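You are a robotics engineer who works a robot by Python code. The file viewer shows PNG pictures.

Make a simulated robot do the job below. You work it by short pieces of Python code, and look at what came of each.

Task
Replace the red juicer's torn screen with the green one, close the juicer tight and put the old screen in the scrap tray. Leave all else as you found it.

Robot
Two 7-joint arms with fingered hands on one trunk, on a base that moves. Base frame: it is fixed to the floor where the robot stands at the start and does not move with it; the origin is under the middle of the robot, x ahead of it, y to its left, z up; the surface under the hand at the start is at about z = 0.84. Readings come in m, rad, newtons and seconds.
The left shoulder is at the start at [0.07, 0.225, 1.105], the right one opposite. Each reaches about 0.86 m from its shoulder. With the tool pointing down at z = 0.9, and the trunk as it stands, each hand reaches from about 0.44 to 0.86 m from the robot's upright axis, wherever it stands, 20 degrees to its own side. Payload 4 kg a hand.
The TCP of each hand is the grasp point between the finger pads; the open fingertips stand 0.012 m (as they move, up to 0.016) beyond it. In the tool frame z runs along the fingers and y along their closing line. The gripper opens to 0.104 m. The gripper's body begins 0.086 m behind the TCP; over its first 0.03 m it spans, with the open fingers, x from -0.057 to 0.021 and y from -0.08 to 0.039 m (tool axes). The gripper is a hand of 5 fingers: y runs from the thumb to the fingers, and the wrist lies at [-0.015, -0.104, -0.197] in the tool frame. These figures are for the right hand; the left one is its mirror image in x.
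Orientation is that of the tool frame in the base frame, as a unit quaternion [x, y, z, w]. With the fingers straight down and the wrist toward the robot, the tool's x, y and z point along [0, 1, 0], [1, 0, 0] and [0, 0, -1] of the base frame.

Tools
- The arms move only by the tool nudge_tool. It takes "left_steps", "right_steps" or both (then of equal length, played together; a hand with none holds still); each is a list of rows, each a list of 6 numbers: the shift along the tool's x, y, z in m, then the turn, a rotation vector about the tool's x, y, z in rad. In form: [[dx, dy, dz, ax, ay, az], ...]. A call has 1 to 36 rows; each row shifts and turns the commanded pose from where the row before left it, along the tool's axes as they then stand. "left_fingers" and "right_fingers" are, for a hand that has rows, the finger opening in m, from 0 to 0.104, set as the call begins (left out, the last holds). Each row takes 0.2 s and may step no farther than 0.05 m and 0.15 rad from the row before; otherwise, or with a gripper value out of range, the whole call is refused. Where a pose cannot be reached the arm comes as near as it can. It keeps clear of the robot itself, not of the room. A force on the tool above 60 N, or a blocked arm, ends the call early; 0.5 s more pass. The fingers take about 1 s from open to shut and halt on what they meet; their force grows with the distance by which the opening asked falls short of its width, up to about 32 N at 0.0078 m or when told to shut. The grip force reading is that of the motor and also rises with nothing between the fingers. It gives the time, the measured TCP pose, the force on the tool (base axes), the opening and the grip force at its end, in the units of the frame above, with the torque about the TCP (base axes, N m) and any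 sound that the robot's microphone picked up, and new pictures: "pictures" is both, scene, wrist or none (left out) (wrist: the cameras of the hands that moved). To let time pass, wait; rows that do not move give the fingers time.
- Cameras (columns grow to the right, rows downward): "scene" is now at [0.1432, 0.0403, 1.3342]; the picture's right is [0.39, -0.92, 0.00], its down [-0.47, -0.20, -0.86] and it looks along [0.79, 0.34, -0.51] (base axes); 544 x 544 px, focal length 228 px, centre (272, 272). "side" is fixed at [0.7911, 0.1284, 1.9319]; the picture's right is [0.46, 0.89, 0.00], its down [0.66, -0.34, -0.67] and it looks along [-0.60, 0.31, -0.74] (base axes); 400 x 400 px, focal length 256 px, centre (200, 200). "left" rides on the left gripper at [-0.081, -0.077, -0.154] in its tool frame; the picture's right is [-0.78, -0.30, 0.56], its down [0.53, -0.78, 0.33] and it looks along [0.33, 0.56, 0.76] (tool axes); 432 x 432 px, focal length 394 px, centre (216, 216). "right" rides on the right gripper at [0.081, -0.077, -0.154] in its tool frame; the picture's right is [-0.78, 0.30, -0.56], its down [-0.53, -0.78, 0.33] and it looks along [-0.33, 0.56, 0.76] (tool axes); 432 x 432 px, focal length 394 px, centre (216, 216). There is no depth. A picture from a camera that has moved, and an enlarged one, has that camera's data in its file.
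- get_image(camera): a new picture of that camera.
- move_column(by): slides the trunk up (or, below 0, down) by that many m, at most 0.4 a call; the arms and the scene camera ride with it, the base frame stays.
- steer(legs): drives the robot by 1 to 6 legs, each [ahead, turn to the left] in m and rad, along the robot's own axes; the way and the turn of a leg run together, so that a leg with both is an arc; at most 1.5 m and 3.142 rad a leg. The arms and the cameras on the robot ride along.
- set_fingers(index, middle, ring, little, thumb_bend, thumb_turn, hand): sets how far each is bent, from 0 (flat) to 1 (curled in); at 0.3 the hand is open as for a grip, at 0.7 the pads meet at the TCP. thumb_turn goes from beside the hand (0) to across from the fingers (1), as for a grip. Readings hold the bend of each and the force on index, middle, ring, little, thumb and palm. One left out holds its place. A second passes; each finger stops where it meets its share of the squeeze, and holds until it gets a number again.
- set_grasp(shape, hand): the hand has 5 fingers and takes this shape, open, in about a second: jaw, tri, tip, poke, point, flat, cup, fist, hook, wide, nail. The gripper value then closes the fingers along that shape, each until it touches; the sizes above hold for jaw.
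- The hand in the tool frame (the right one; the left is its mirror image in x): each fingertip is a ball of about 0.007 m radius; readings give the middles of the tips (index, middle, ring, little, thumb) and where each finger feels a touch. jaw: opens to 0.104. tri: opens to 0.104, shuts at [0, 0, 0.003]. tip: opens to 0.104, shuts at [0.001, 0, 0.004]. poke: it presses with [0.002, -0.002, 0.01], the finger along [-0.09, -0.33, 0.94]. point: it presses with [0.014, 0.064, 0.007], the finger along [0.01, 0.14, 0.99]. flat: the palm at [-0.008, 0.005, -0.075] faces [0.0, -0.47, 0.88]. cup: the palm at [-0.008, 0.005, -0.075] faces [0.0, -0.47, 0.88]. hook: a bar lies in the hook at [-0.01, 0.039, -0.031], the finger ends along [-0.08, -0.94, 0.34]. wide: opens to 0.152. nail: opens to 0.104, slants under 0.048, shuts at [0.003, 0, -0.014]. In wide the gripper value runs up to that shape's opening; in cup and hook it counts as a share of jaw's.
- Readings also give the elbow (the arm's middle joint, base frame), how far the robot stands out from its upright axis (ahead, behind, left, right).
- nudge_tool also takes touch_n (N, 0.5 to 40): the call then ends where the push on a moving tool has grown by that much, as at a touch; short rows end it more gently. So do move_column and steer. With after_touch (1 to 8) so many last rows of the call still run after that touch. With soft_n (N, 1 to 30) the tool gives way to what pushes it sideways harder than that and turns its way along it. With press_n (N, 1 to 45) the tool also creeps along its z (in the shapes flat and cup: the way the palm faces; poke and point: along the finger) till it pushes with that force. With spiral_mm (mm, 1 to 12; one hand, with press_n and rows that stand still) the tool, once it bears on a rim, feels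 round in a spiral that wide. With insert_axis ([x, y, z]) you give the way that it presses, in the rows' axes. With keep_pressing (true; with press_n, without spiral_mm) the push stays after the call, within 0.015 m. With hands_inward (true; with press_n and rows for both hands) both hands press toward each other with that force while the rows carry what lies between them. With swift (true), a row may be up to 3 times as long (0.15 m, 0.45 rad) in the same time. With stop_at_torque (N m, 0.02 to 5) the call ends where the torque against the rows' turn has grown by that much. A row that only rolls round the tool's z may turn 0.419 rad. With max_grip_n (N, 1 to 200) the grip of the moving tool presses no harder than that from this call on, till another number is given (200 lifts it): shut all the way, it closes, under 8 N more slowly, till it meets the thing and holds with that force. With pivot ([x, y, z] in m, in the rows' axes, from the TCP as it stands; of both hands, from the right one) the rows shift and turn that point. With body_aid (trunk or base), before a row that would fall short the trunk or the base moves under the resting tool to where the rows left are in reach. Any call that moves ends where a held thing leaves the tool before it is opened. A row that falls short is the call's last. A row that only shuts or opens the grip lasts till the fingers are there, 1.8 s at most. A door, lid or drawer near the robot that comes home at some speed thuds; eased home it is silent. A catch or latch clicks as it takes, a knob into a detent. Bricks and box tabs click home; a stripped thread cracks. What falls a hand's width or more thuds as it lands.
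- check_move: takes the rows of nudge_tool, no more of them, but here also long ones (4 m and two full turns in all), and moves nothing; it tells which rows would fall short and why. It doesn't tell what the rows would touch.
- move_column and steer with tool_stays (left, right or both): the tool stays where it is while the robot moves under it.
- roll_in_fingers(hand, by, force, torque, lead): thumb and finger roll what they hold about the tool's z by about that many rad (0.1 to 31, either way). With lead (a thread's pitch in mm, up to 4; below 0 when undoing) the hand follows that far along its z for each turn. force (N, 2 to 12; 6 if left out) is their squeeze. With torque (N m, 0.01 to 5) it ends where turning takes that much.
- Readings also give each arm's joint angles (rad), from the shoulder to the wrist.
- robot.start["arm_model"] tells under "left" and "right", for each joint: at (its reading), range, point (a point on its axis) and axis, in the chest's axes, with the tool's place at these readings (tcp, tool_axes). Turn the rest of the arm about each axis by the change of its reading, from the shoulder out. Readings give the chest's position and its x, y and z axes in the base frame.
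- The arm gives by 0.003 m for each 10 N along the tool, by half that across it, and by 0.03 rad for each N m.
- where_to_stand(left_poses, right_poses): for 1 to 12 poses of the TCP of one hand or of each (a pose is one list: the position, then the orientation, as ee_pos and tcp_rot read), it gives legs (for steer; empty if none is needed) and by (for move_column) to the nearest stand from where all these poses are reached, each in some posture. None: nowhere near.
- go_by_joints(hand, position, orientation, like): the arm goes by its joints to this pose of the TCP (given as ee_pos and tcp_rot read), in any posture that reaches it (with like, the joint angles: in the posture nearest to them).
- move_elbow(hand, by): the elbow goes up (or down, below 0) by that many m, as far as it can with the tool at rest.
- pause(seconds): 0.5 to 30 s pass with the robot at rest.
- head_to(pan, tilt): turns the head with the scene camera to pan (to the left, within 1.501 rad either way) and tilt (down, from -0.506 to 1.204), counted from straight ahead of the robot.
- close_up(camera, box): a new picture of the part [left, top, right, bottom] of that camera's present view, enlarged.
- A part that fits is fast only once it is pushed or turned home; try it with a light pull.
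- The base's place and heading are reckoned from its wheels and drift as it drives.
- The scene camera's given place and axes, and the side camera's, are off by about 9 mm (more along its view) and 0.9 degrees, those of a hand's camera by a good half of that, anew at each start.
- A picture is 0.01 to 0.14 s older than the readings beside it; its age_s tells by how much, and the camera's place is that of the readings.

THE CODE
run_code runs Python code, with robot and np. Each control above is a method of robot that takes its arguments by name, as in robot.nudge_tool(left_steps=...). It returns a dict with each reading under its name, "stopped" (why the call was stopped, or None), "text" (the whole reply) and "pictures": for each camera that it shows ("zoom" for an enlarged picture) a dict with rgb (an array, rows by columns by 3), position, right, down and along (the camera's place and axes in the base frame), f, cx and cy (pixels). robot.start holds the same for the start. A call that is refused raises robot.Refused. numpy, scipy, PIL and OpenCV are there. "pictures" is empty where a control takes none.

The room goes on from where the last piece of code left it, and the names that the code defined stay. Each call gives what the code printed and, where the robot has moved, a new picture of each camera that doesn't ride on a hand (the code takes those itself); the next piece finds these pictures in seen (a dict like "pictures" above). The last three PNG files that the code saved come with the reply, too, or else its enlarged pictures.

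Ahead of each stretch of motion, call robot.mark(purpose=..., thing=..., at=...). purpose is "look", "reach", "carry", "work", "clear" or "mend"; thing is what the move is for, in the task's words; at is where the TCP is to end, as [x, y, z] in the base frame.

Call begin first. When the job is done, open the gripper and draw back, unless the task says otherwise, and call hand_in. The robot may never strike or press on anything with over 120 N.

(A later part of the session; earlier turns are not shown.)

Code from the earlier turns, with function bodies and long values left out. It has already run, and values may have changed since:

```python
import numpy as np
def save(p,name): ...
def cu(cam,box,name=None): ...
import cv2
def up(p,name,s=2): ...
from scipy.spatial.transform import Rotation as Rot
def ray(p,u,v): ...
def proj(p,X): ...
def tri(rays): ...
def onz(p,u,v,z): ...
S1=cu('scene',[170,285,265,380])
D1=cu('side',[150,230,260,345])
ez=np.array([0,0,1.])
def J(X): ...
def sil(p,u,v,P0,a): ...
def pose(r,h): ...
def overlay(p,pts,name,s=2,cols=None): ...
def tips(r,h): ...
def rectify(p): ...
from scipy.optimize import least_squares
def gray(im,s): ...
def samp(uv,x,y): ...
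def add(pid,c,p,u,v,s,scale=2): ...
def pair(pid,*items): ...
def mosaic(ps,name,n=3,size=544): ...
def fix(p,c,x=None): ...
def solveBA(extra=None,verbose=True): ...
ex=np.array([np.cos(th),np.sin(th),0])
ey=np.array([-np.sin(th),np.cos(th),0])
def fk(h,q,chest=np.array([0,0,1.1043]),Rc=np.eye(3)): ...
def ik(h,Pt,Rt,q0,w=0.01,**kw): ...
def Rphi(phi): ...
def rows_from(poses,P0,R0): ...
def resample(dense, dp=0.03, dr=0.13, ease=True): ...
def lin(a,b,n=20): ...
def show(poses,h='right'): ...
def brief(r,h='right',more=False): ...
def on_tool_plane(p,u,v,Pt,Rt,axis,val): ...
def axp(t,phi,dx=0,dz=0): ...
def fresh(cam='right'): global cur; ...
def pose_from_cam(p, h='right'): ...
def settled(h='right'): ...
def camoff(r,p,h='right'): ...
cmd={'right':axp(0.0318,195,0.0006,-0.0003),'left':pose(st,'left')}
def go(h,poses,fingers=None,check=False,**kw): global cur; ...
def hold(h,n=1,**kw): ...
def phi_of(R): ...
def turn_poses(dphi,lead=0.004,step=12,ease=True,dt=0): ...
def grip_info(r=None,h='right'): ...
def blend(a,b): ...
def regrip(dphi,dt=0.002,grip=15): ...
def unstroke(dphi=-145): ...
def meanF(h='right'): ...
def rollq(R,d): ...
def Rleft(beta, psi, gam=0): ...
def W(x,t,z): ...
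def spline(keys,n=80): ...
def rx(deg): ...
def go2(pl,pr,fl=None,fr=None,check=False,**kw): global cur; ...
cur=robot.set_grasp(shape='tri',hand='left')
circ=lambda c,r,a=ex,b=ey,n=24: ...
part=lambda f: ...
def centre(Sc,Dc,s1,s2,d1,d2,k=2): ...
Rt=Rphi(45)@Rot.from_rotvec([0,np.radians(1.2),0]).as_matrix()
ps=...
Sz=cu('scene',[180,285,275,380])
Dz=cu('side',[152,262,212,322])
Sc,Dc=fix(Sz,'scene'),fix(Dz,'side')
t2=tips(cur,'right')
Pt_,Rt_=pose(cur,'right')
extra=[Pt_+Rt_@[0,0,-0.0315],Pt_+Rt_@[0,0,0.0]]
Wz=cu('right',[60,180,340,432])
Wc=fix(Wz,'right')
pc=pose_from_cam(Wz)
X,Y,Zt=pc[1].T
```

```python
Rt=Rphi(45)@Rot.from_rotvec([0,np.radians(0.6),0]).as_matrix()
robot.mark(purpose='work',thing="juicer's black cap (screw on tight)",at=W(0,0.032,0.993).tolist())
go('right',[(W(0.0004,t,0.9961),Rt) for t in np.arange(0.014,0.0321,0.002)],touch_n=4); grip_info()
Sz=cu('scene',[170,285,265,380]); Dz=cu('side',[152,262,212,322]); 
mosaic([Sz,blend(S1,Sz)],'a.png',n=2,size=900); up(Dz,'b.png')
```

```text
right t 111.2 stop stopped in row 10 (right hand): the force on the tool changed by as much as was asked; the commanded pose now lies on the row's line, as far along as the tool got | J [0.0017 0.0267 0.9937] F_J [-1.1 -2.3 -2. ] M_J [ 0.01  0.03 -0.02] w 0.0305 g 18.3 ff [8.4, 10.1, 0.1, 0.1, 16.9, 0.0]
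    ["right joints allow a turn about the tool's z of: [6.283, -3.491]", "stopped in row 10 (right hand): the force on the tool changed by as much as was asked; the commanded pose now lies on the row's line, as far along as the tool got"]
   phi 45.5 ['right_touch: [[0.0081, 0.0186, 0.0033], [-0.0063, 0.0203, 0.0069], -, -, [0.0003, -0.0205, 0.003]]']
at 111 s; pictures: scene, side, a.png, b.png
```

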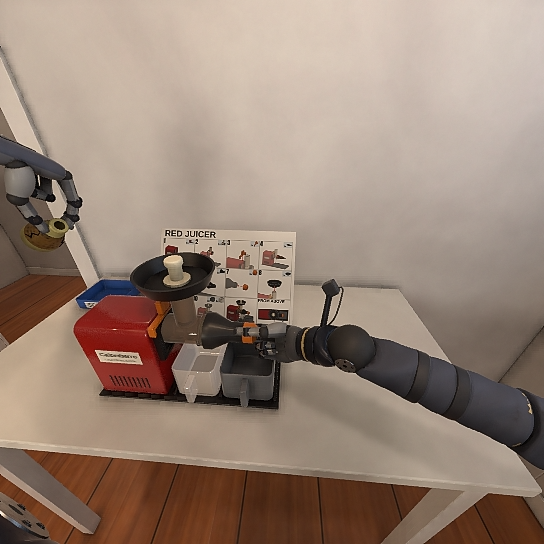

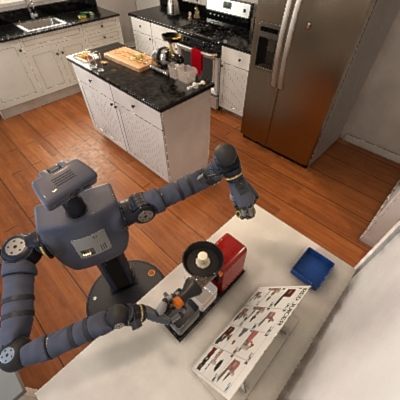

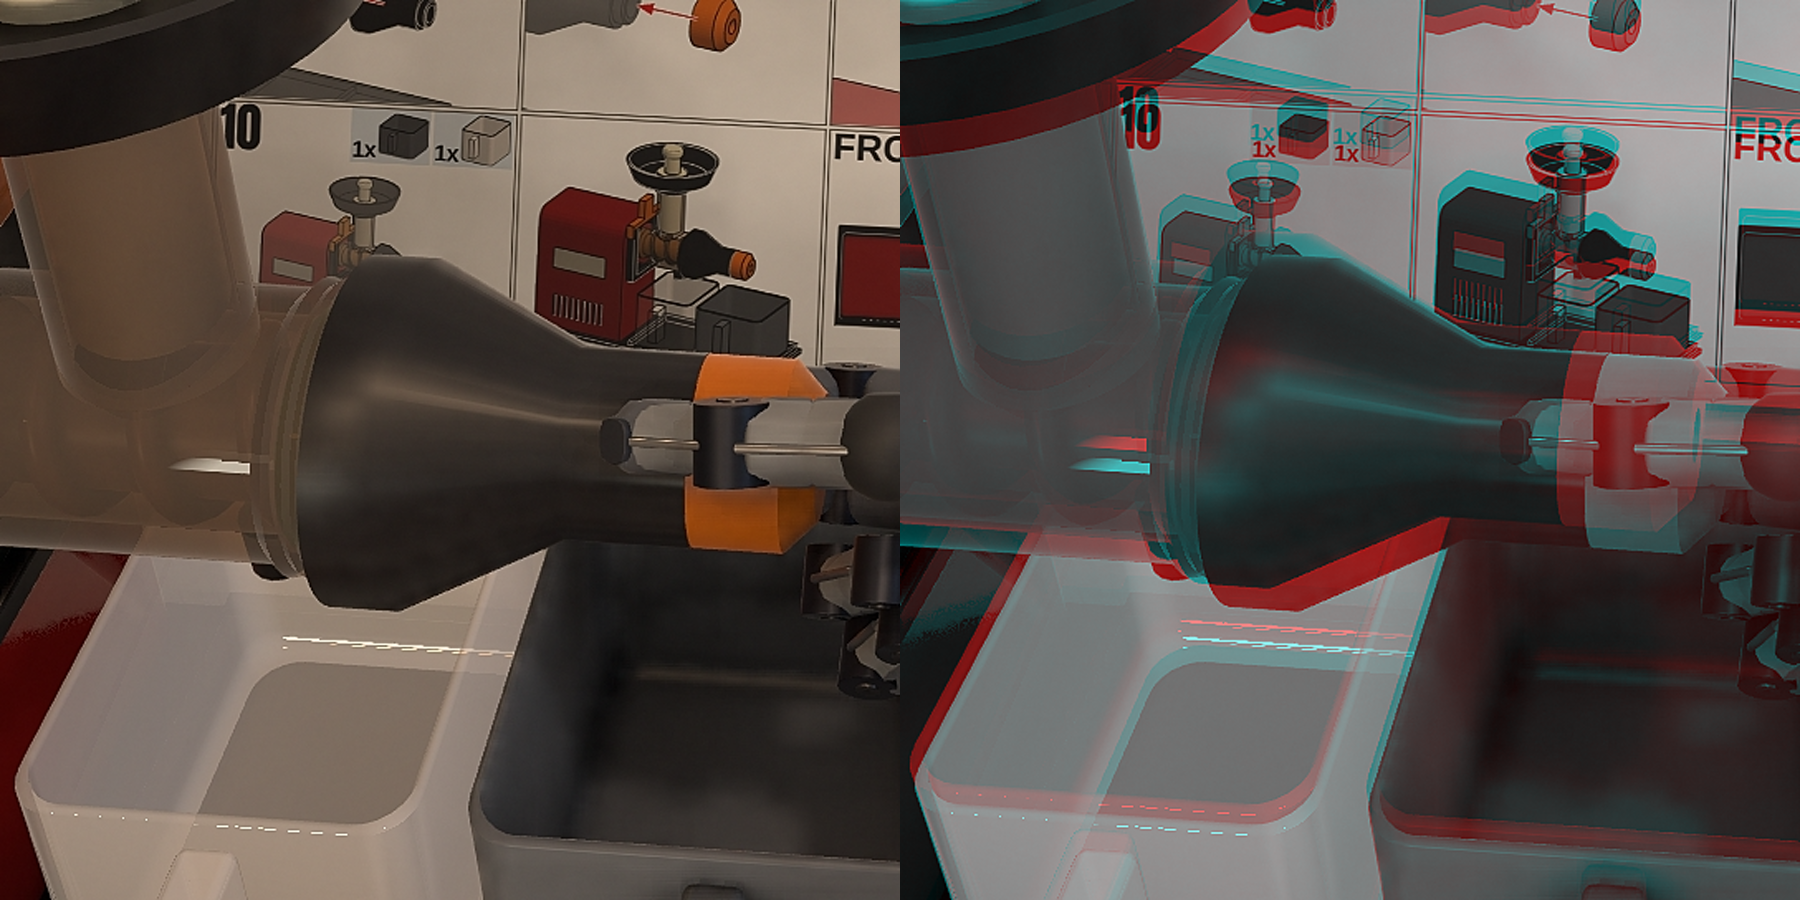

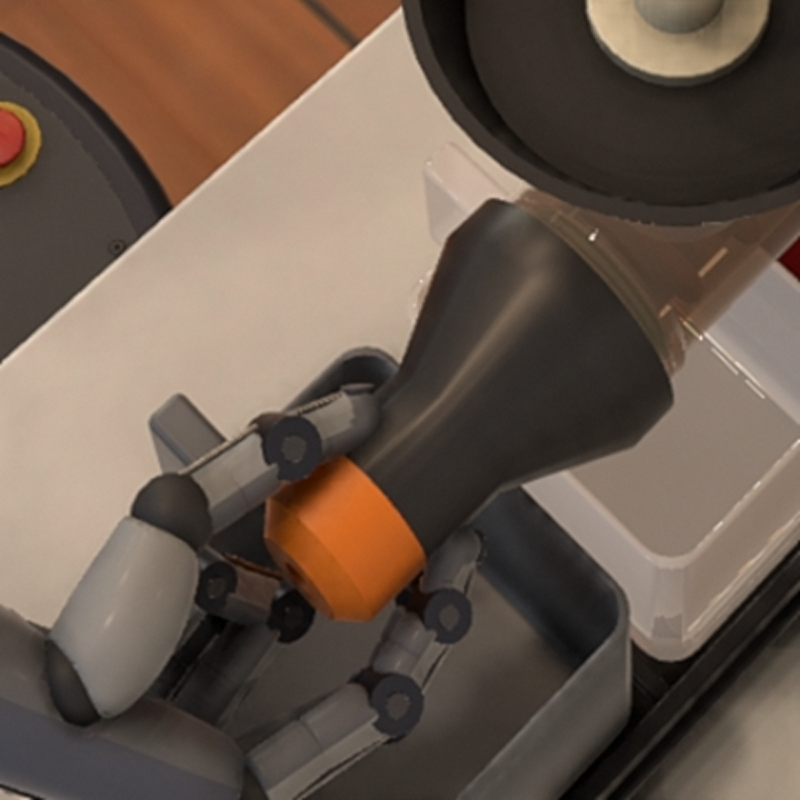

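```python
AX,AZ=0.0002,0.9957
cmd['right']=(W(0.0004,0.027,0.9961),Rt)
def stroke_poses(t0,t1,ph0,ph1,step=12):
    n=int(np.ceil(abs(ph1-ph0)/step)); w=np.ones(n+2); w[0]=w[-1]=0.45
    return [(W(AX,t0+f*(t1-t0),AZ),Rphi(ph0+f*(ph1-ph0))) for f in np.cumsum(w)/w.sum()]
ps=[(W(AX,0.029,AZ),Rphi(45))]+stroke_poses(0.029,0.0303,45,195,step=10)
go('right',ps+[ps[-1]]*2,stop_at_torque=0.3); grip_info(); print(meanF())
Sz=cu('scene',[170,285,265,380]); Dz=cu('side',[152,262,212,322]); 
mosaic([Sz,Dz],'a.png',n=2,size=900)
```

```text
right t 115.4 stop None | J [0.0003 0.0288 0.9935] F_J [-2.1 -4.  -2.3] M_J [0.03 0.01 0.06] w 0.0301 g 18.0 ff [8.9, 11.1, 0.0, 0.0, 16.7, 0.0]
    ["right joints allow a turn about the tool's z of: [5.585, -2.443]"]
   phi 194.9 ['right_mean force: [0.07, -4.21, -2.65]', 'right_touch: [[0.0081, 0.0178, 0.0027], [-0.0056, 0.0203, 0.0092], -, -, [0.0007, -0.0202, 0.0034]]']
[-1.2835 -4.0102 -2.65  ]
at 115 s; pictures: scene, side, a.png
```

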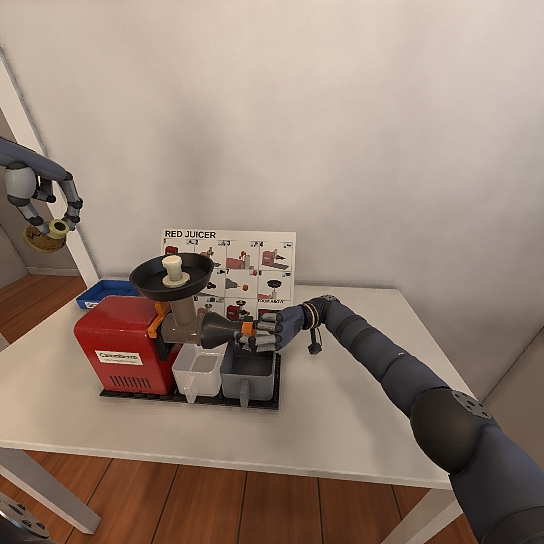

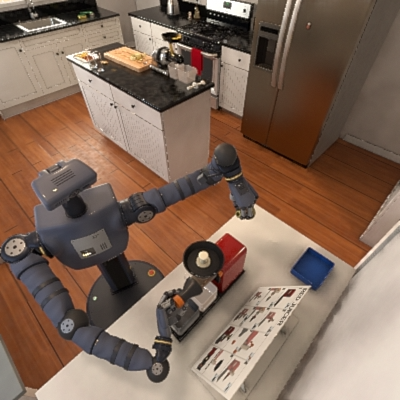

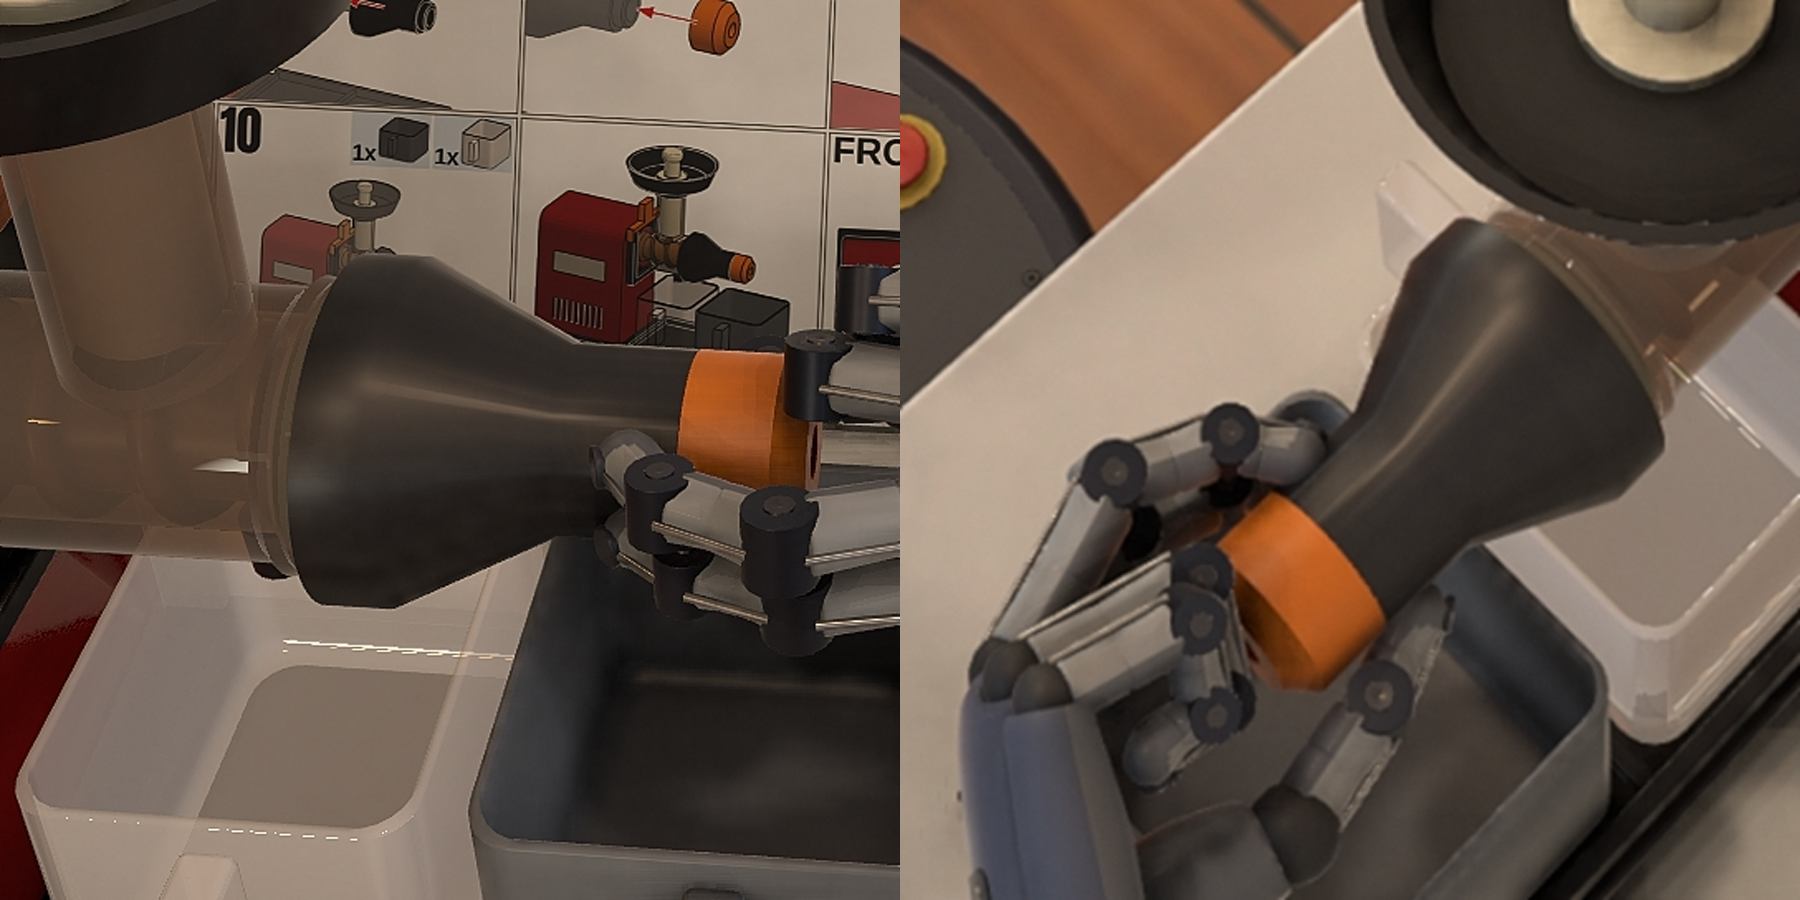

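```python
AZ=0.9947; AX=-0.0002
go('right',[(W(AX,0.028,AZ),Rphi(195))]+[(W(AX,0.0258,AZ),Rphi(195))]*3); print(meanF())
brief(cur,'left',True); grip_info(h='left')
Wl=cu('left',[140,170,340,370]); Sl=cu('scene',[0,175,90,265]); Dl=cu('side',[220,180,275,235])
mosaic([Wl,Sl,Dl],'a.png',n=3,size=640)
```

```text
right t 116.2 stop None | J [-0.0002  0.0263  0.9927] F_J [-0.8  1.7 -2.3] M_J [ 0.02 -0.02  0.08] w 0.0299 g 18.6 ff [9.0, 10.6, 0.0, 0.0, 17.1, 0.0]
    ["right joints allow a turn about the tool's z of: [5.585, -2.443]"]
[-0.1046  1.3128 -2.06  ]
left t 116.2 stop None | J [0.0011 0.3332 1.2188] F_J [ 0.1 -0.3 -0.2] M_J [-0.    0.02 -0.02] w 0.0171 g 13.9 ff [8.5, 3.6, 0.1, 0.0, 11.9, 0.1]
    ["right joints allow a turn about the tool's z of: [5.585, -2.443]"]
    q [0.047, 1.693, 0.932, 1.723, 1.555, -1.963, 0.154] tips [[-0.0092, 0.0143, 0.0038], [0.0076, 0.0168, 0.0036], [0.0246, -0.0042, -0.0665], [0.0369, -0.0052, -0.0711], [0.0002, -0.0175, 0.0027]] chest [0.0005, 0.0005, 1.1136] base [0.0019, -0.0043, -0.002]
   phi 56.6 ['left_mean force: [0.03, 0.31, -0.02]', 'left_touch: [[-0.0093, 0.0109, 0.0038], [0.011, 0.0151, 0.0094], -, -, [-0.001, -0.0138, 0.0031]]']
at 116 s; pictures: scene, side, a.png
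```

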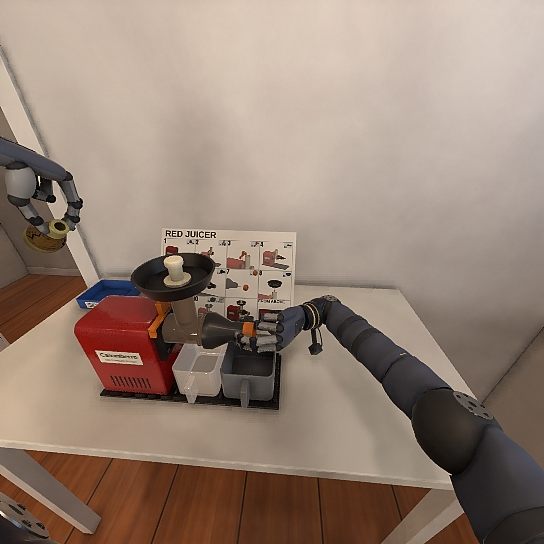

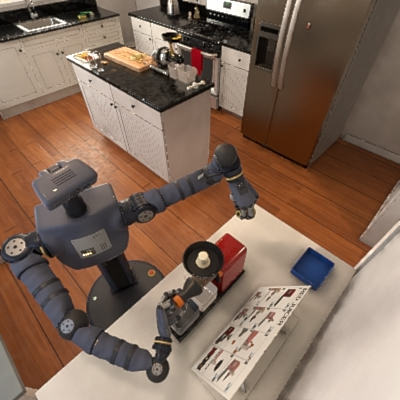

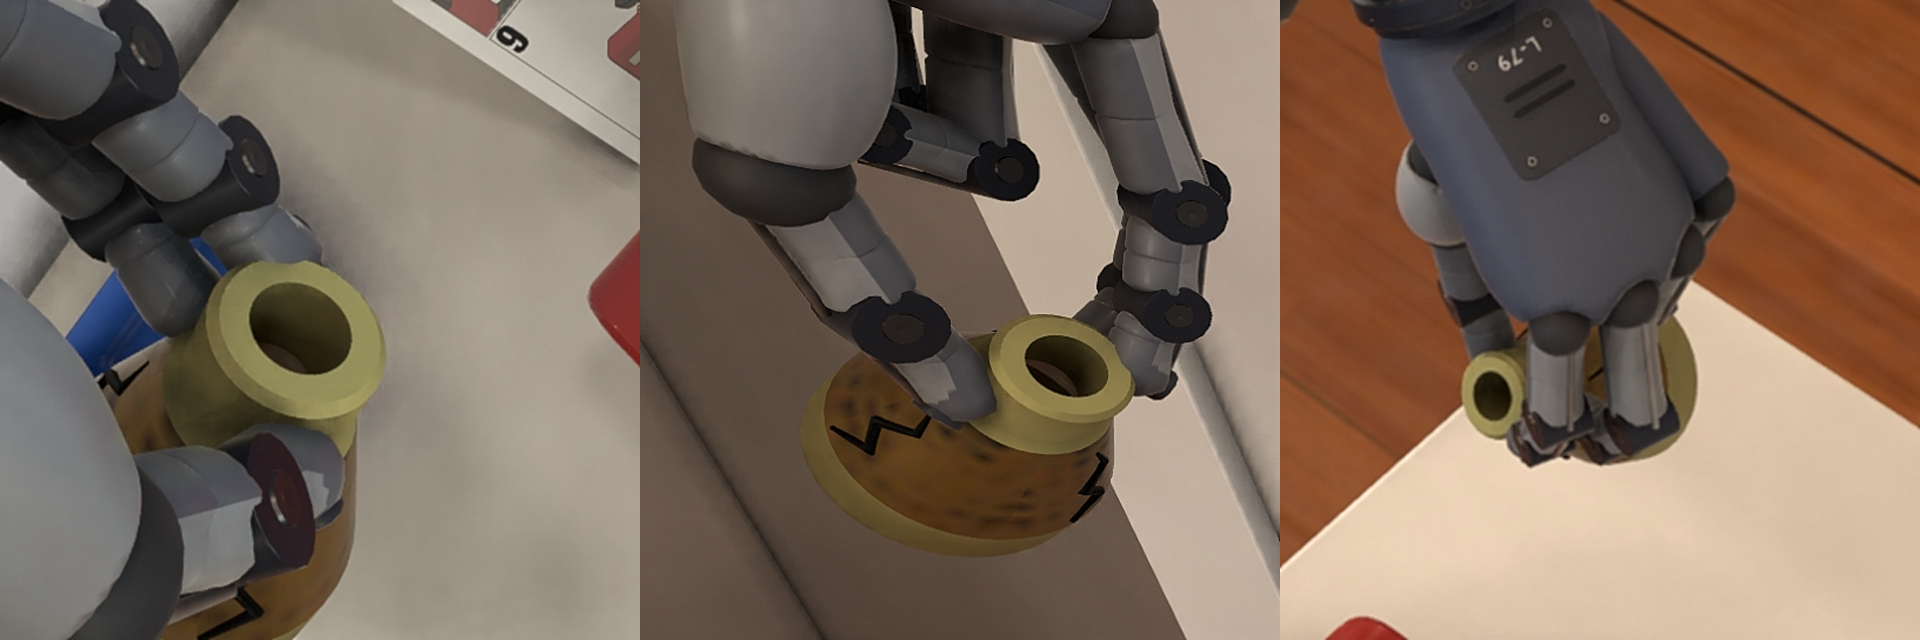

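```python
Wlc,Slc,Dlc=fix(Wl,'left'),fix(Sl,'scene'),fix(Dl,'side')
tip,e=tri([ray(Wlc,300/640*432,328/640*432),ray(Slc,427/640*544,365/640*544),ray(Dlc,213/640*400,395/640*400)]); print(e)
Pl,Rl=pose(cur,'left'); print('tip in tool',Rl.T@(tip-Pl))
def ringpts(tip,a,d,r,n=180):
    b=np.cross(a,[0.3,0.5,0.8]); b/=np.linalg.norm(b); c=np.cross(a,b); return np.array(circ(tip+d*a,r,b,c,n))
def resid(x):
    a=Rl@np.array([np.cos(x[0])*np.cos(x[1]),np.sin(x[1]),np.sin(x[0])*np.cos(x[1])]); out=[]
    for p,k,pts in((Slc,544/640,[(161,425),(190,490),(260,542),(335,557),(400,543)]),(Dlc,400/640,[(417,385),(400,328),(400,440),(365,460)])):
        uv=proj(p,np.vstack([ringpts(tip,a,0.068,0.027),ringpts(tip,a,0.053,0.027)])).astype(np.float32); hull=cv2.convexHull(uv)
        out+=[cv2.pointPolygonTest(hull,(u*k,v*k),True) for u,v in pts]
    return np.array(out)
s=least_squares(resid,[1.0,0.0],diff_step=1e-2,x_scale=0.1); print(np.degrees(s.x),s.fun)
from scipy.optimize import minimize
s=minimize(lambda x:np.sum(resid(x)**2),[1.0,0.05],method='Nelder-Mead'); print(np.degrees(s.x),resid(s.x))
a_tool=np.array([np.cos(s.x[0])*np.cos(s.x[1]),np.sin(s.x[1]),np.sin(s.x[0])*np.cos(s.x[1])]); tip_tool=Rl.T@(tip-Pl); print(a_tool,Rl@a_tool)
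```

```text
[np.float64(0.00022817447775571242), np.float64(0.0002234841138955862), np.float64(8.352383851162632e-05)]
tip in tool [-0.012  -0.0023 -0.0023]
[36.6424  0.3375] [-1.6955  4.1309  0.682  -0.1497  0.7927  4.4402  4.8157  1.9497  0.283 ]
[36.6371  0.3392] [-1.6856  4.1233  0.667  -0.1683  0.772   4.4465  4.8239  1.9519  0.2789]
[0.8024 0.0059 0.5967] [-0.0781  0.8887 -0.4518]
at 116 s; pictures: none, as the robot has not moved
```

```python
go('right',[(W(AX,0.024,AZ-0.0004),Rphi(195))]*3); print(meanF())
def Rplace(head,pitch):
    h=np.radians(head); p=np.radians(pitch); f=np.cos(h)*ex+np.sin(h)*ey; y=np.cross(ez,f); z=np.cos(p)*f-np.sin(p)*ez
    return np.stack([np.cross(y,z),y,z],1)
RP=Rplace(-18,48); print('screen axis',RP@a_tool)
PT=W(0.285,0.561,0.90)
Pl,Rl=cmd['left']; v=Rot.from_matrix(RP@Rl.T).as_rotvec(); print(np.degrees(np.linalg.norm(v)))
partL=lambda f: Rot.from_rotvec(f*v).as_matrix()@Rl
keysL=[(Pl,Rl),(W(0.13,0.48,1.16),partL(0.55)),(W(0.25,0.55,1.05),partL(0.95)),(PT+0.075*ez,RP)]
pl=resample(spline(keysL),dp=0.028,dr=0.11); print(len(pl))
go('left',pl+[(PT,RP)],check=True)
q=np.array(cur['left_joint angles'])
for p_,R_ in pl[::2]+[(PT,RP)]:
    q,e=ik('left',p_,R_,q,chest=np.array(cur['chest position'])); pts=fk('left',q,chest=np.array(cur['chest position']))[2]; print(np.round(J(p_),3),np.round(q,2),round(e,3),'elbow',np.round(J(pts[3]),2),'wrist',np.round(J(pts[5]),2),'cam',np.round(J(p_+R_@[-.081,-.077,-.154]),2))
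```

```text
right t 117.1 stop None | J [-0.0001  0.0259  0.9932] F_J [-0.2  2.9 -1.7] M_J [0.04 0.02 0.02] w 0.0298 g 18.2 ff [9.3, 10.8, 0.1, 0.0, 16.2, 0.1]
    ["right joints allow a turn about the tool's z of: [5.585, -2.443]"]
[-0.714  2.881 -1.79 ]
screen axis [-0.1971  0.0035 -0.9804]
99.34292526083603
21
every row is in reach
left fingertips at the last pose, as now bent (base frame): [[0.551, 0.844, 0.904], [0.539, 0.847, 0.892], [0.479, 0.825, 0.933], [0.467, 0.824, 0.928], [0.545, 0.813, 0.899]]
[0.006 0.339 1.219] [ 0.05  1.68  0.93  1.71  1.53 -1.95  0.17] 0.0 elbow [-0.24  0.45  1.17] wrist [-0.09  0.35  1.42] cam [-0.09  0.25  1.36]
[0.03  0.374 1.212] [ 0.06  1.62  0.93  1.65  1.4  -1.91  0.23] 0.0 elbow [-0.24  0.45  1.15] wrist [-0.08  0.38  1.4 ] cam [-0.06  0.29  1.36]
[0.057 0.407 1.201] [ 0.05  1.57  0.93  1.58  1.29 -1.83  0.3 ] 0.0 elbow [-0.24  0.45  1.13] wrist [-0.07  0.41  1.39] cam [-0.03  0.32  1.35]
[0.086 0.438 1.187] [ 0.04  1.52  0.91  1.51  1.19 -1.73  0.39] 0.0 elbow [-0.24  0.45  1.11] wrist [-0.05  0.44  1.36] cam [0.01 0.35 1.34]
[0.117 0.468 1.168] [ 0.02  1.49  0.88  1.44  1.11 -1.61  0.52] 0.0 elbow [-0.24  0.45  1.1 ] wrist [-0.03  0.46  1.34] cam [0.04 0.39 1.32]
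[0.149 0.495 1.148] [-0.01  1.47  0.82  1.37  1.07 -1.46  0.67] 0.0 elbow [-0.24  0.45  1.1 ] wrist [-0.01  0.48  1.31] cam [0.08 0.42 1.31]
[0.18  0.515 1.124] [-0.05  1.48  0.74  1.3   1.04 -1.31  0.88] 0.0 elbow [-0.24  0.45  1.1 ] wrist [0.02 0.49 1.27] cam [0.11 0.44 1.29]
[0.213 0.533 1.094] [-0.13  1.53  0.62  1.22  1.05 -1.12  1.14] 0.0 elbow [-0.23  0.45  1.11] wrist [0.05 0.5  1.24] cam [0.15 0.47 1.26]
[0.246 0.548 1.056] [-0.35  1.65  0.52  1.1   1.17 -0.89  1.39] 0.0 elbow [-0.22  0.44  1.14] wrist [0.08 0.5  1.19] cam [0.18 0.49 1.22]
[0.27  0.557 1.011] [-0.64  1.75  0.49  0.98  1.32 -0.67  1.54] 0.0 elbow [-0.2   0.43  1.16] wrist [0.1  0.5  1.15] cam [0.21 0.5  1.18]
[0.285 0.561 0.975] [-0.86  1.82  0.5   0.88  1.45 -0.53  1.59] 0.0 elbow [-0.18  0.42  1.16] wrist [0.12 0.51 1.11] cam [0.22 0.5  1.14]
[0.285 0.561 0.9  ] [-1.1   1.89  0.41  0.84  1.55 -0.31  1.74] 0.0 elbow [-0.16  0.4   1.15] wrist [0.12 0.51 1.04] cam [0.22 0.5  1.07]
at 117 s; pictures: scene, side
```

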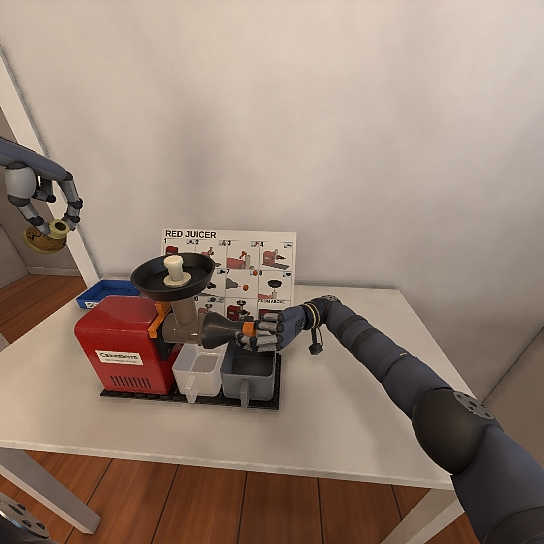

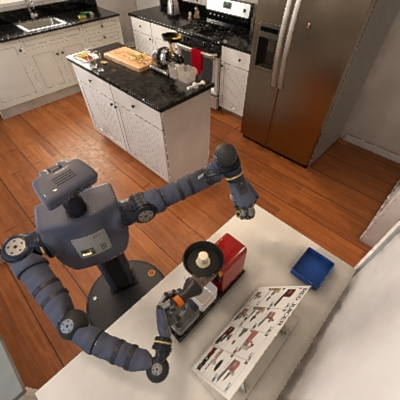

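```python
AZ=0.9942
robot.mark(purpose='carry',thing='torn screen to the scrap tray (left hand); right hand regrips the cap',at=PT.tolist())
hold('right',fingers=0.054)
pr=stroke_poses(0.024,0.0275,195,48,step=14)
go2(pl,pr); brief(cur,'left',True); print(J(np.array(cur['left_elbow']))); grip_info(h='left')
Wl=robot.get_image(camera='left')['pictures']['left']; Dl=cu('side',[265,215,345,295]); Sl=cu('scene',[30,220,150,340])
mosaic([Wl,Sl,Dl],'a.png',n=3,size=640)
```

```text
right t 118.6 stop None | J [0.0005 0.0254 0.9938] F_J [0.3 0.5 0.3] M_J [-0.01 -0.02  0.02] w 0.0542 g 0.1 ff [0.1, 0.0, 0.0, 0.0, 0.0, 0.0]
    ["right joints allow a turn about the tool's z of: [5.585, -2.443]"]
left t 123.4 stop None | J [0.2855 0.5644 0.976 ] F_J [-0.1  0.4  0.2] M_J [ 0.03  0.01 -0.02] w 0.0178 g 14.3 ff [10.4, 2.9, 0.0, 0.0, 13.0, 0.0]
    ["left joints allow a turn about the tool's z of: [0.349, -0.524]", "right joints allow a turn about the tool's z of: [0.0, -3.491]"]
right t 123.4 stop None | J [0.0013 0.0271 0.9928] F_J [1.  0.4 0.7] M_J [0.03 0.01 0.04] w 0.0542 g 0.1 ff [0.0, 0.0, 0.0, 0.0, 0.0, 0.1]
    ["left joints allow a turn about the tool's z of: [0.349, -0.524]", "right joints allow a turn about the tool's z of: [0.0, -3.491]"]
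left t 123.4 stop None | J [0.2855 0.5644 0.976 ] F_J [-0.1  0.4  0.2] M_J [ 0.03  0.01 -0.02] w 0.0178 g 14.3 ff [10.4, 2.9, 0.0, 0.0, 13.0, 0.0]
    ["left joints allow a turn about the tool's z of: [0.349, -0.524]", "right joints allow a turn about the tool's z of: [0.0, -3.491]"]
    q [-0.826, 1.84, 0.456, 0.864, 1.503, -0.531, 1.552] tips [[-0.0092, 0.0143, 0.0038], [0.0086, 0.0167, 0.0042], [0.0246, -0.0042, -0.0665], [0.0369, -0.0052, -0.0711], [-0.0009, -0.0172, 0.0036]] chest [-0.0009, -0.0006, 1.1048] base [0.0019, -0.0043, -0.002]
[-0.1723  0.4158  1.1567]
   phi 226.6 ['left_touch: [[-0.0089, 0.0109, 0.002], [0.0103, 0.0134, 0.0096], -, -, [-0.0016, -0.0142, 0.0031]]']
at 123 s; pictures: scene, side, a.png
```

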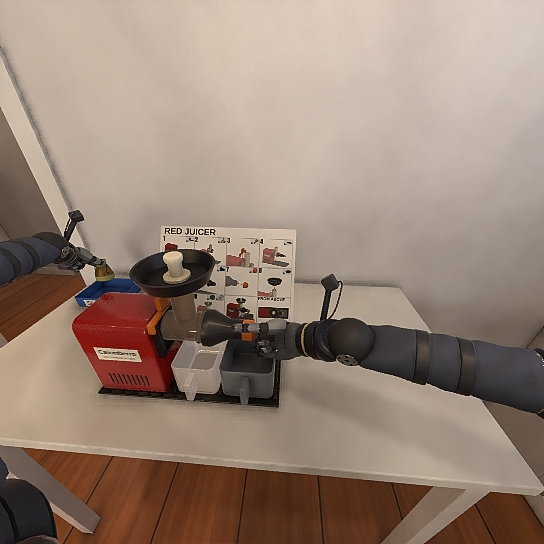

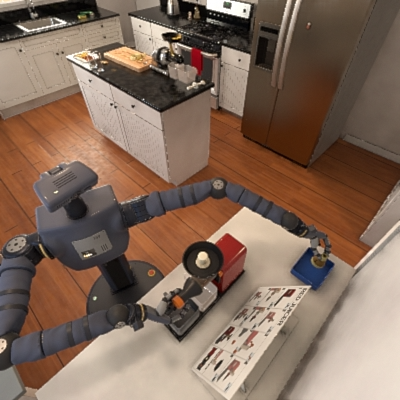

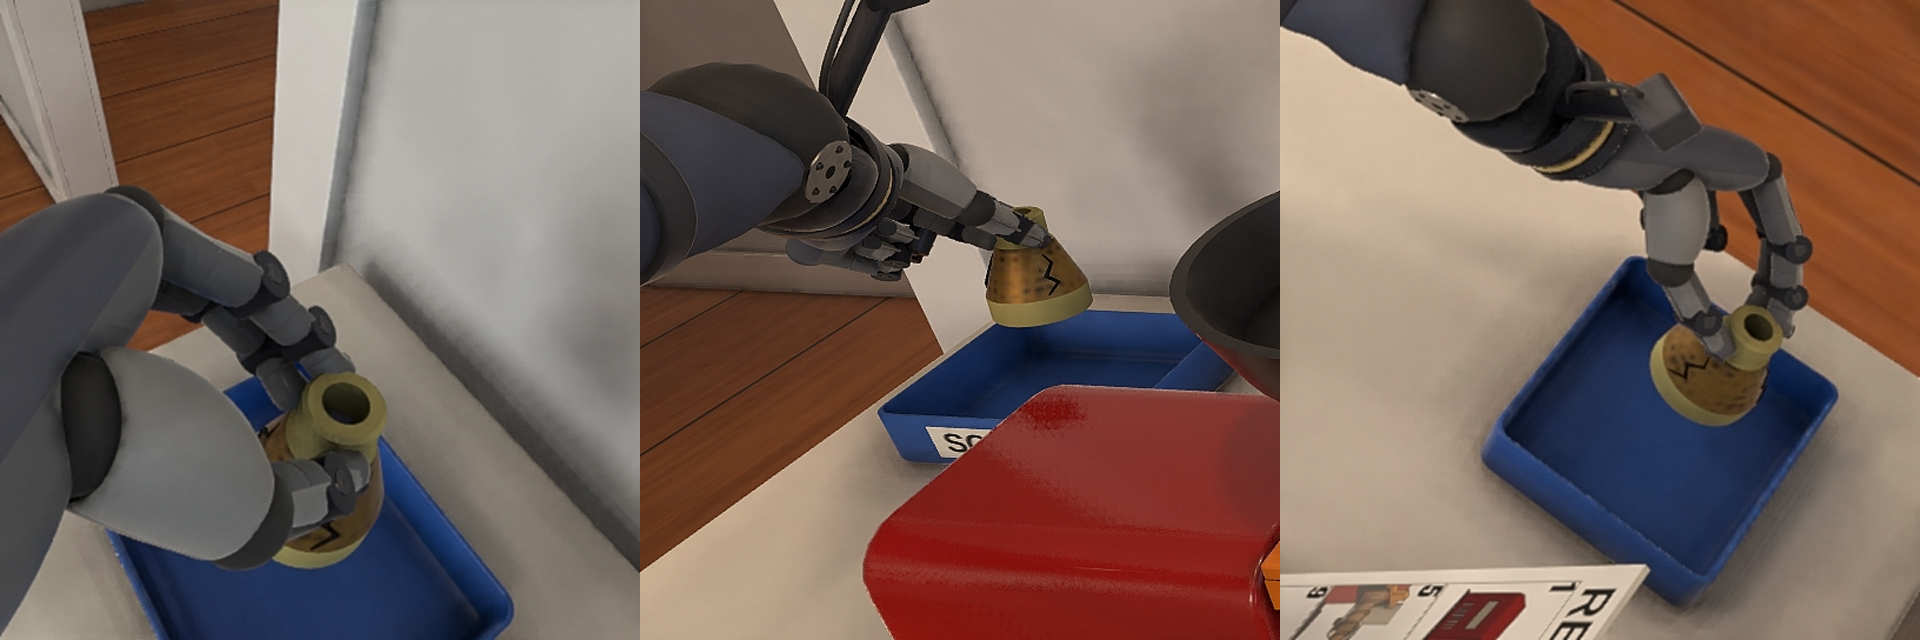

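```python
pl=resample(lin(cmd['left'],(W(0.285,0.559,0.912),RP)),dp=0.014)
go2(pl,[cmd['right']],fr=0.0,max_grip_n=16); grip_info(); print(J(np.array(cur['left_elbow'])),meanF())
robot.mark(purpose='work',thing="juicer's black cap (screw on tight)",at=W(0,0.032,0.993).tolist())
tcur=0.0275
def tighten(t0,ph0=48,ph1=195,step=14,tq=0.3):
    ps=stroke_poses(t0,t0+0.003*(ph1-ph0)/360+0.0005,ph0,ph1,step=step)
    go('right',ps,stop_at_torque=tq); grip_info(); print('   tips',cur['right_fingertips'])
tighten(tcur); tcur+=0.00125
Sz=cu('scene',[170,285,265,380]); Dl=cu('side',[265,215,345,295])
mosaic([Sz,Dl],'a.png',n=2,size=900)
```

```text
left t 126.0 stop None | J [0.2854 0.5617 0.9142] F_J [-0.5  0.6 -0.7] M_J [ 0.02 -0.02  0.01] w 0.018 g 15.8 ff [10.6, 3.4, 0.0, 0.0, 13.7, 0.0]
    ["left joints allow a turn about the tool's z of: [0.349, -0.349]", "right joints allow a turn about the tool's z of: [0.0, -3.491]"]
right t 126.0 stop None | J [0.0018 0.0273 0.9925] F_J [ 0.5  1.  -1. ] M_J [-0.03 -0.01  0.02] w 0.033 g 15.5 ff [8.3, 8.0, 0.0, 0.0, 14.6, 0.0]
    ["left joints allow a turn about the tool's z of: [0.349, -0.349]", "right joints allow a turn about the tool's z of: [0.0, -3.491]"]
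   phi 48.2 ['right_touch: [[0.0067, 0.02, 0.004], [-0.0065, 0.0187, 0.0043], -, -, [0.0012, -0.0202, 0.0024]]']
[-0.1617  0.4091  1.1415] [ 0.5421  0.9778 -1.    ]
right t 129.6 stop None | J [-0.0005  0.0291  0.9925] F_J [ 0.8 -0.6  0.6] M_J [ 0.06 -0.04  0.12] w 0.0292 g 16.2 ff [7.3, 7.1, 0.0, 0.1, 14.3, 0.0]
    ["right joints allow a turn about the tool's z of: [5.236, -2.443]"]
   phi 195.0 ['right_touch: [[0.0089, 0.0195, 0.0033], [-0.0051, 0.0186, 0.0096], -, -, [-0.0004, -0.0207, 0.0021]]']
   tips [[0.0101, 0.021, 0.0037], [-0.0093, 0.0205, 0.0039], [-0.0253, -0.0036, -0.0662], [-0.0356, -0.0062, -0.0704], [-0.0005, -0.0218, 0.0037]]
at 130 s; pictures: scene, side, a.png
```

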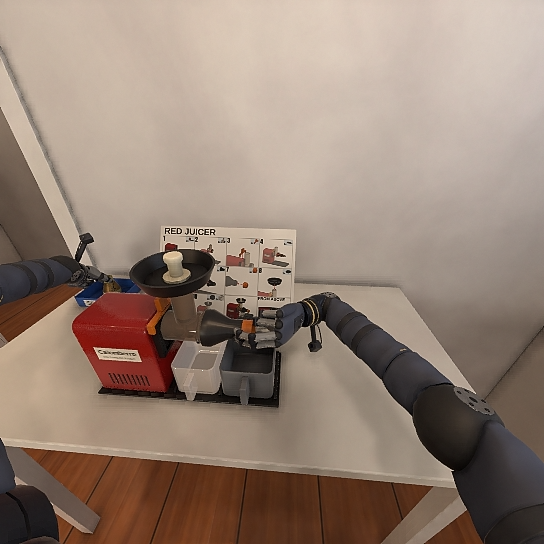

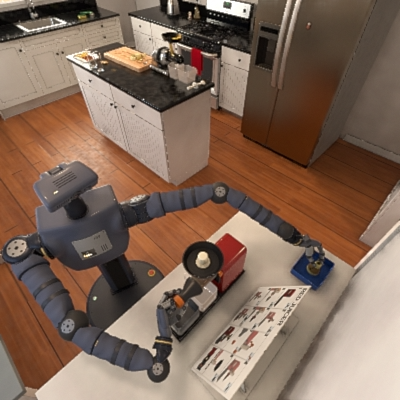

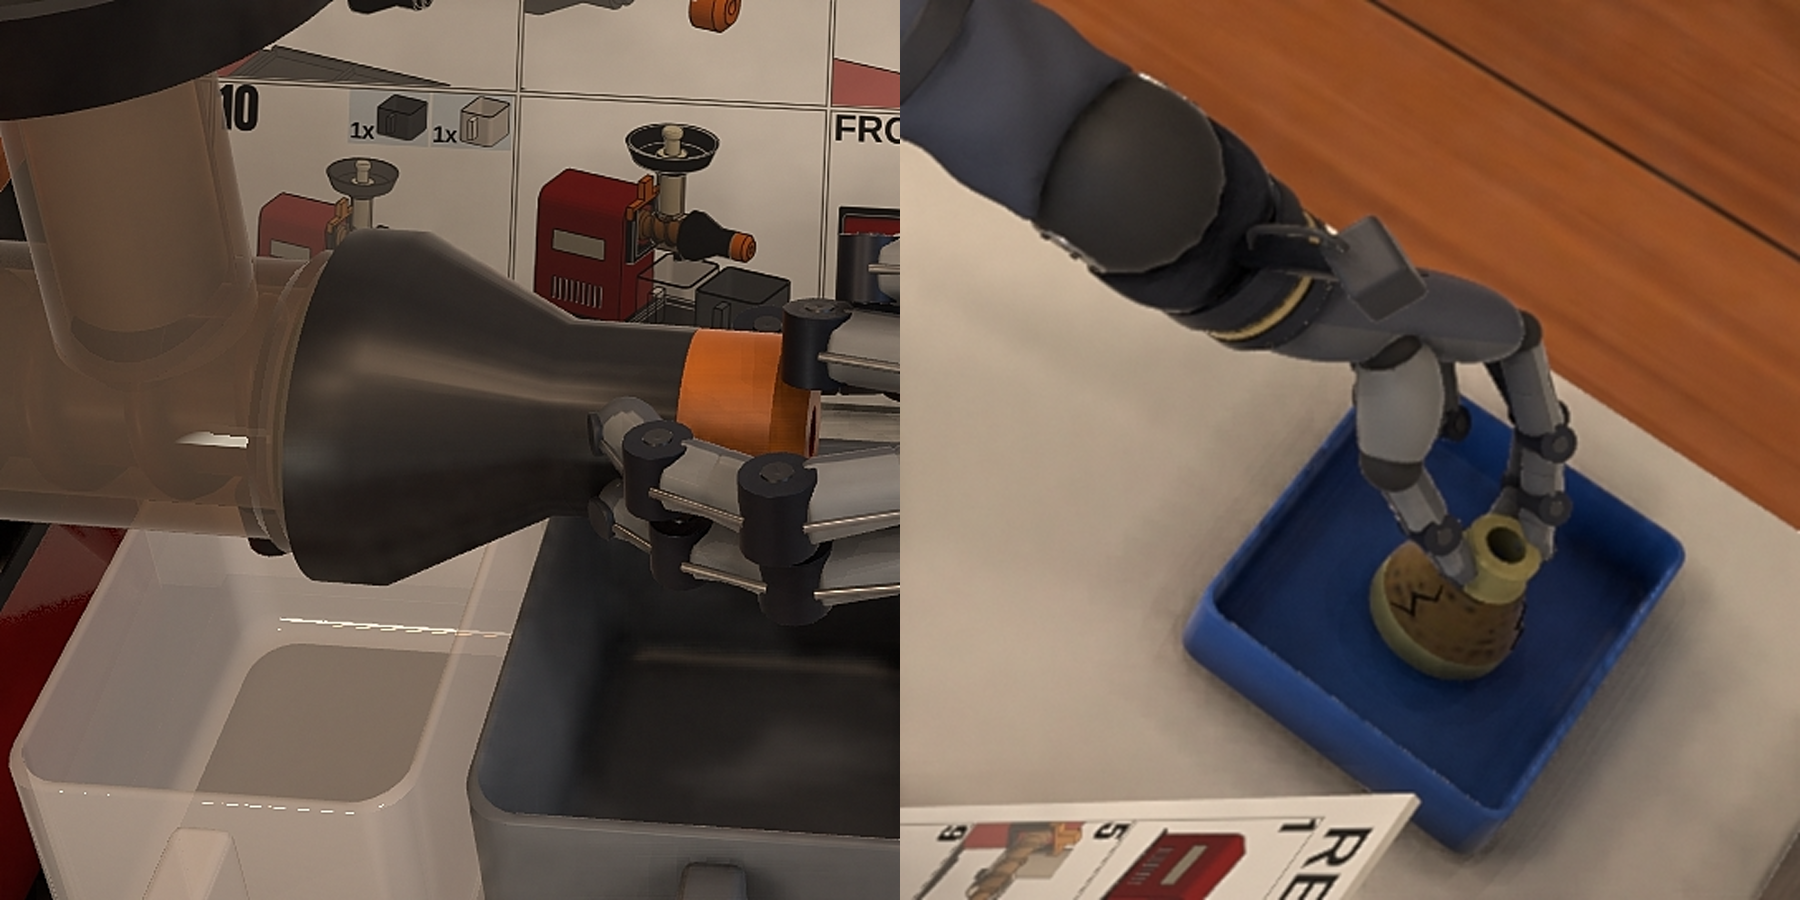

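```python
def regrip2(t,ph0=195,ph1=48,grip=16):
    t0=J(cmd['right'][0])[1]
    go('right',[cmd['right']]+stroke_poses(t0,t,ph0,ph1,step=20),fingers=0.054)
    hold('right',fingers=0.0,max_grip_n=grip)
for i in range(2):
    regrip2(tcur); tighten(tcur); tcur+=0.00125
    if cur['stopped']: break
brief(cur,'left')
Sz=cu('scene',[170,285,265,380]); Dl=cu('side',[265,215,345,295])
mosaic([Sz,blend(S1,Sz)],'a.png',n=2,size=900)
```

```text
right t 133.3 stop None | J [-0.0002  0.0288  0.9926] F_J [-0.2  0.1  0.2] M_J [ 0.01 -0.01  0.02] w 0.0539 g 0.0 ff [0.1, 0.0, 0.0, 0.0, 0.0, 0.0]
    ["right joints allow a turn about the tool's z of: [0.0, 0.0]"]
right t 134.8 stop None | J [0.0002 0.0282 0.9923] F_J [-0.5  0.6  0. ] M_J [0.04 0.04 0.01] w 0.0344 g 16.4 ff [7.6, 7.4, 0.0, 0.0, 14.6, 0.0]
    ["right joints allow a turn about the tool's z of: [0.0, 0.0]"]
right t 138.2 stop None | J [0.0007 0.0305 0.992 ] F_J [-0.3 -0.4  0.1] M_J [ 0.04 -0.08  0.02] w 0.0327 g 16.3 ff [8.1, 6.7, 0.1, 0.0, 13.5, 0.0]
    ["right joints allow a turn about the tool's z of: [4.887, -2.443]"]
   phi 195.1 ['right_touch: [[0.008, 0.0197, 0.0037], [-0.0069, 0.0191, 0.0045], -, -, [0.0005, -0.0206, 0.0028]]']
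   tips [[0.0089, 0.0236, 0.0043], [-0.0076, 0.022, 0.0023], [-0.0249, -0.0038, -0.0672], [-0.0373, -0.0044, -0.0693], [0.0002, -0.0251, 0.0029]]
right t 141.8 stop None | J [-0.0003  0.0279  0.9928] F_J [-0.4 -0.6 -0.7] M_J [-0.04  0.01  0.  ] w 0.0534 g 0.1 ff [0.0, 0.1, 0.1, 0.0, 0.0, 0.0]
    ["right joints allow a turn about the tool's z of: [6.283, -3.491]"]
right t 143.6 stop None | J [0.001  0.0302 0.9932] F_J [ 1.1  0.1 -0.3] M_J [-0.01  0.01  0.04] w 0.0339 g 12.2 ff [4.9, 5.8, 0.0, 0.0, 10.2, 0.2]
    ["right joints allow a turn about the tool's z of: [6.283, -3.491]"]
right t 146.7 stop None | J [0.0006 0.0311 0.994 ] F_J [-0.3 -1.3  0.3] M_J [ 0.01 -0.1   0.04] w 0.0336 g 16.1 ff [7.5, 7.5, 0.0, 0.0, 14.5, 0.0]
    ["right joints allow a turn about the tool's z of: [4.887, -2.443]"]
   phi 195.0 ['right_touch: [[0.0081, 0.0182, 0.0036], [-0.0085, 0.0197, 0.0027], -, -, [-0.0003, -0.0208, 0.0024]]']
   tips [[0.0085, 0.0221, 0.0046], [-0.0091, 0.0243, 0.0022], [-0.0252, -0.0032, -0.0666], [-0.0362, -0.005, -0.0712], [0.0, -0.0266, 0.0036]]
left t 146.7 stop None | J [0.2856 0.5632 0.913 ] F_J [-0.6 -0.1 -0.2] M_J [0.03 0.03 0.  ] w 0.0146 g 15.9 ff [9.3, 5.4, 0.0, 0.0, 13.9, 0.0]
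    ["right joints allow a turn about the tool's z of: [4.887, -2.443]"]
at 147 s; pictures: scene, side, a.png
```

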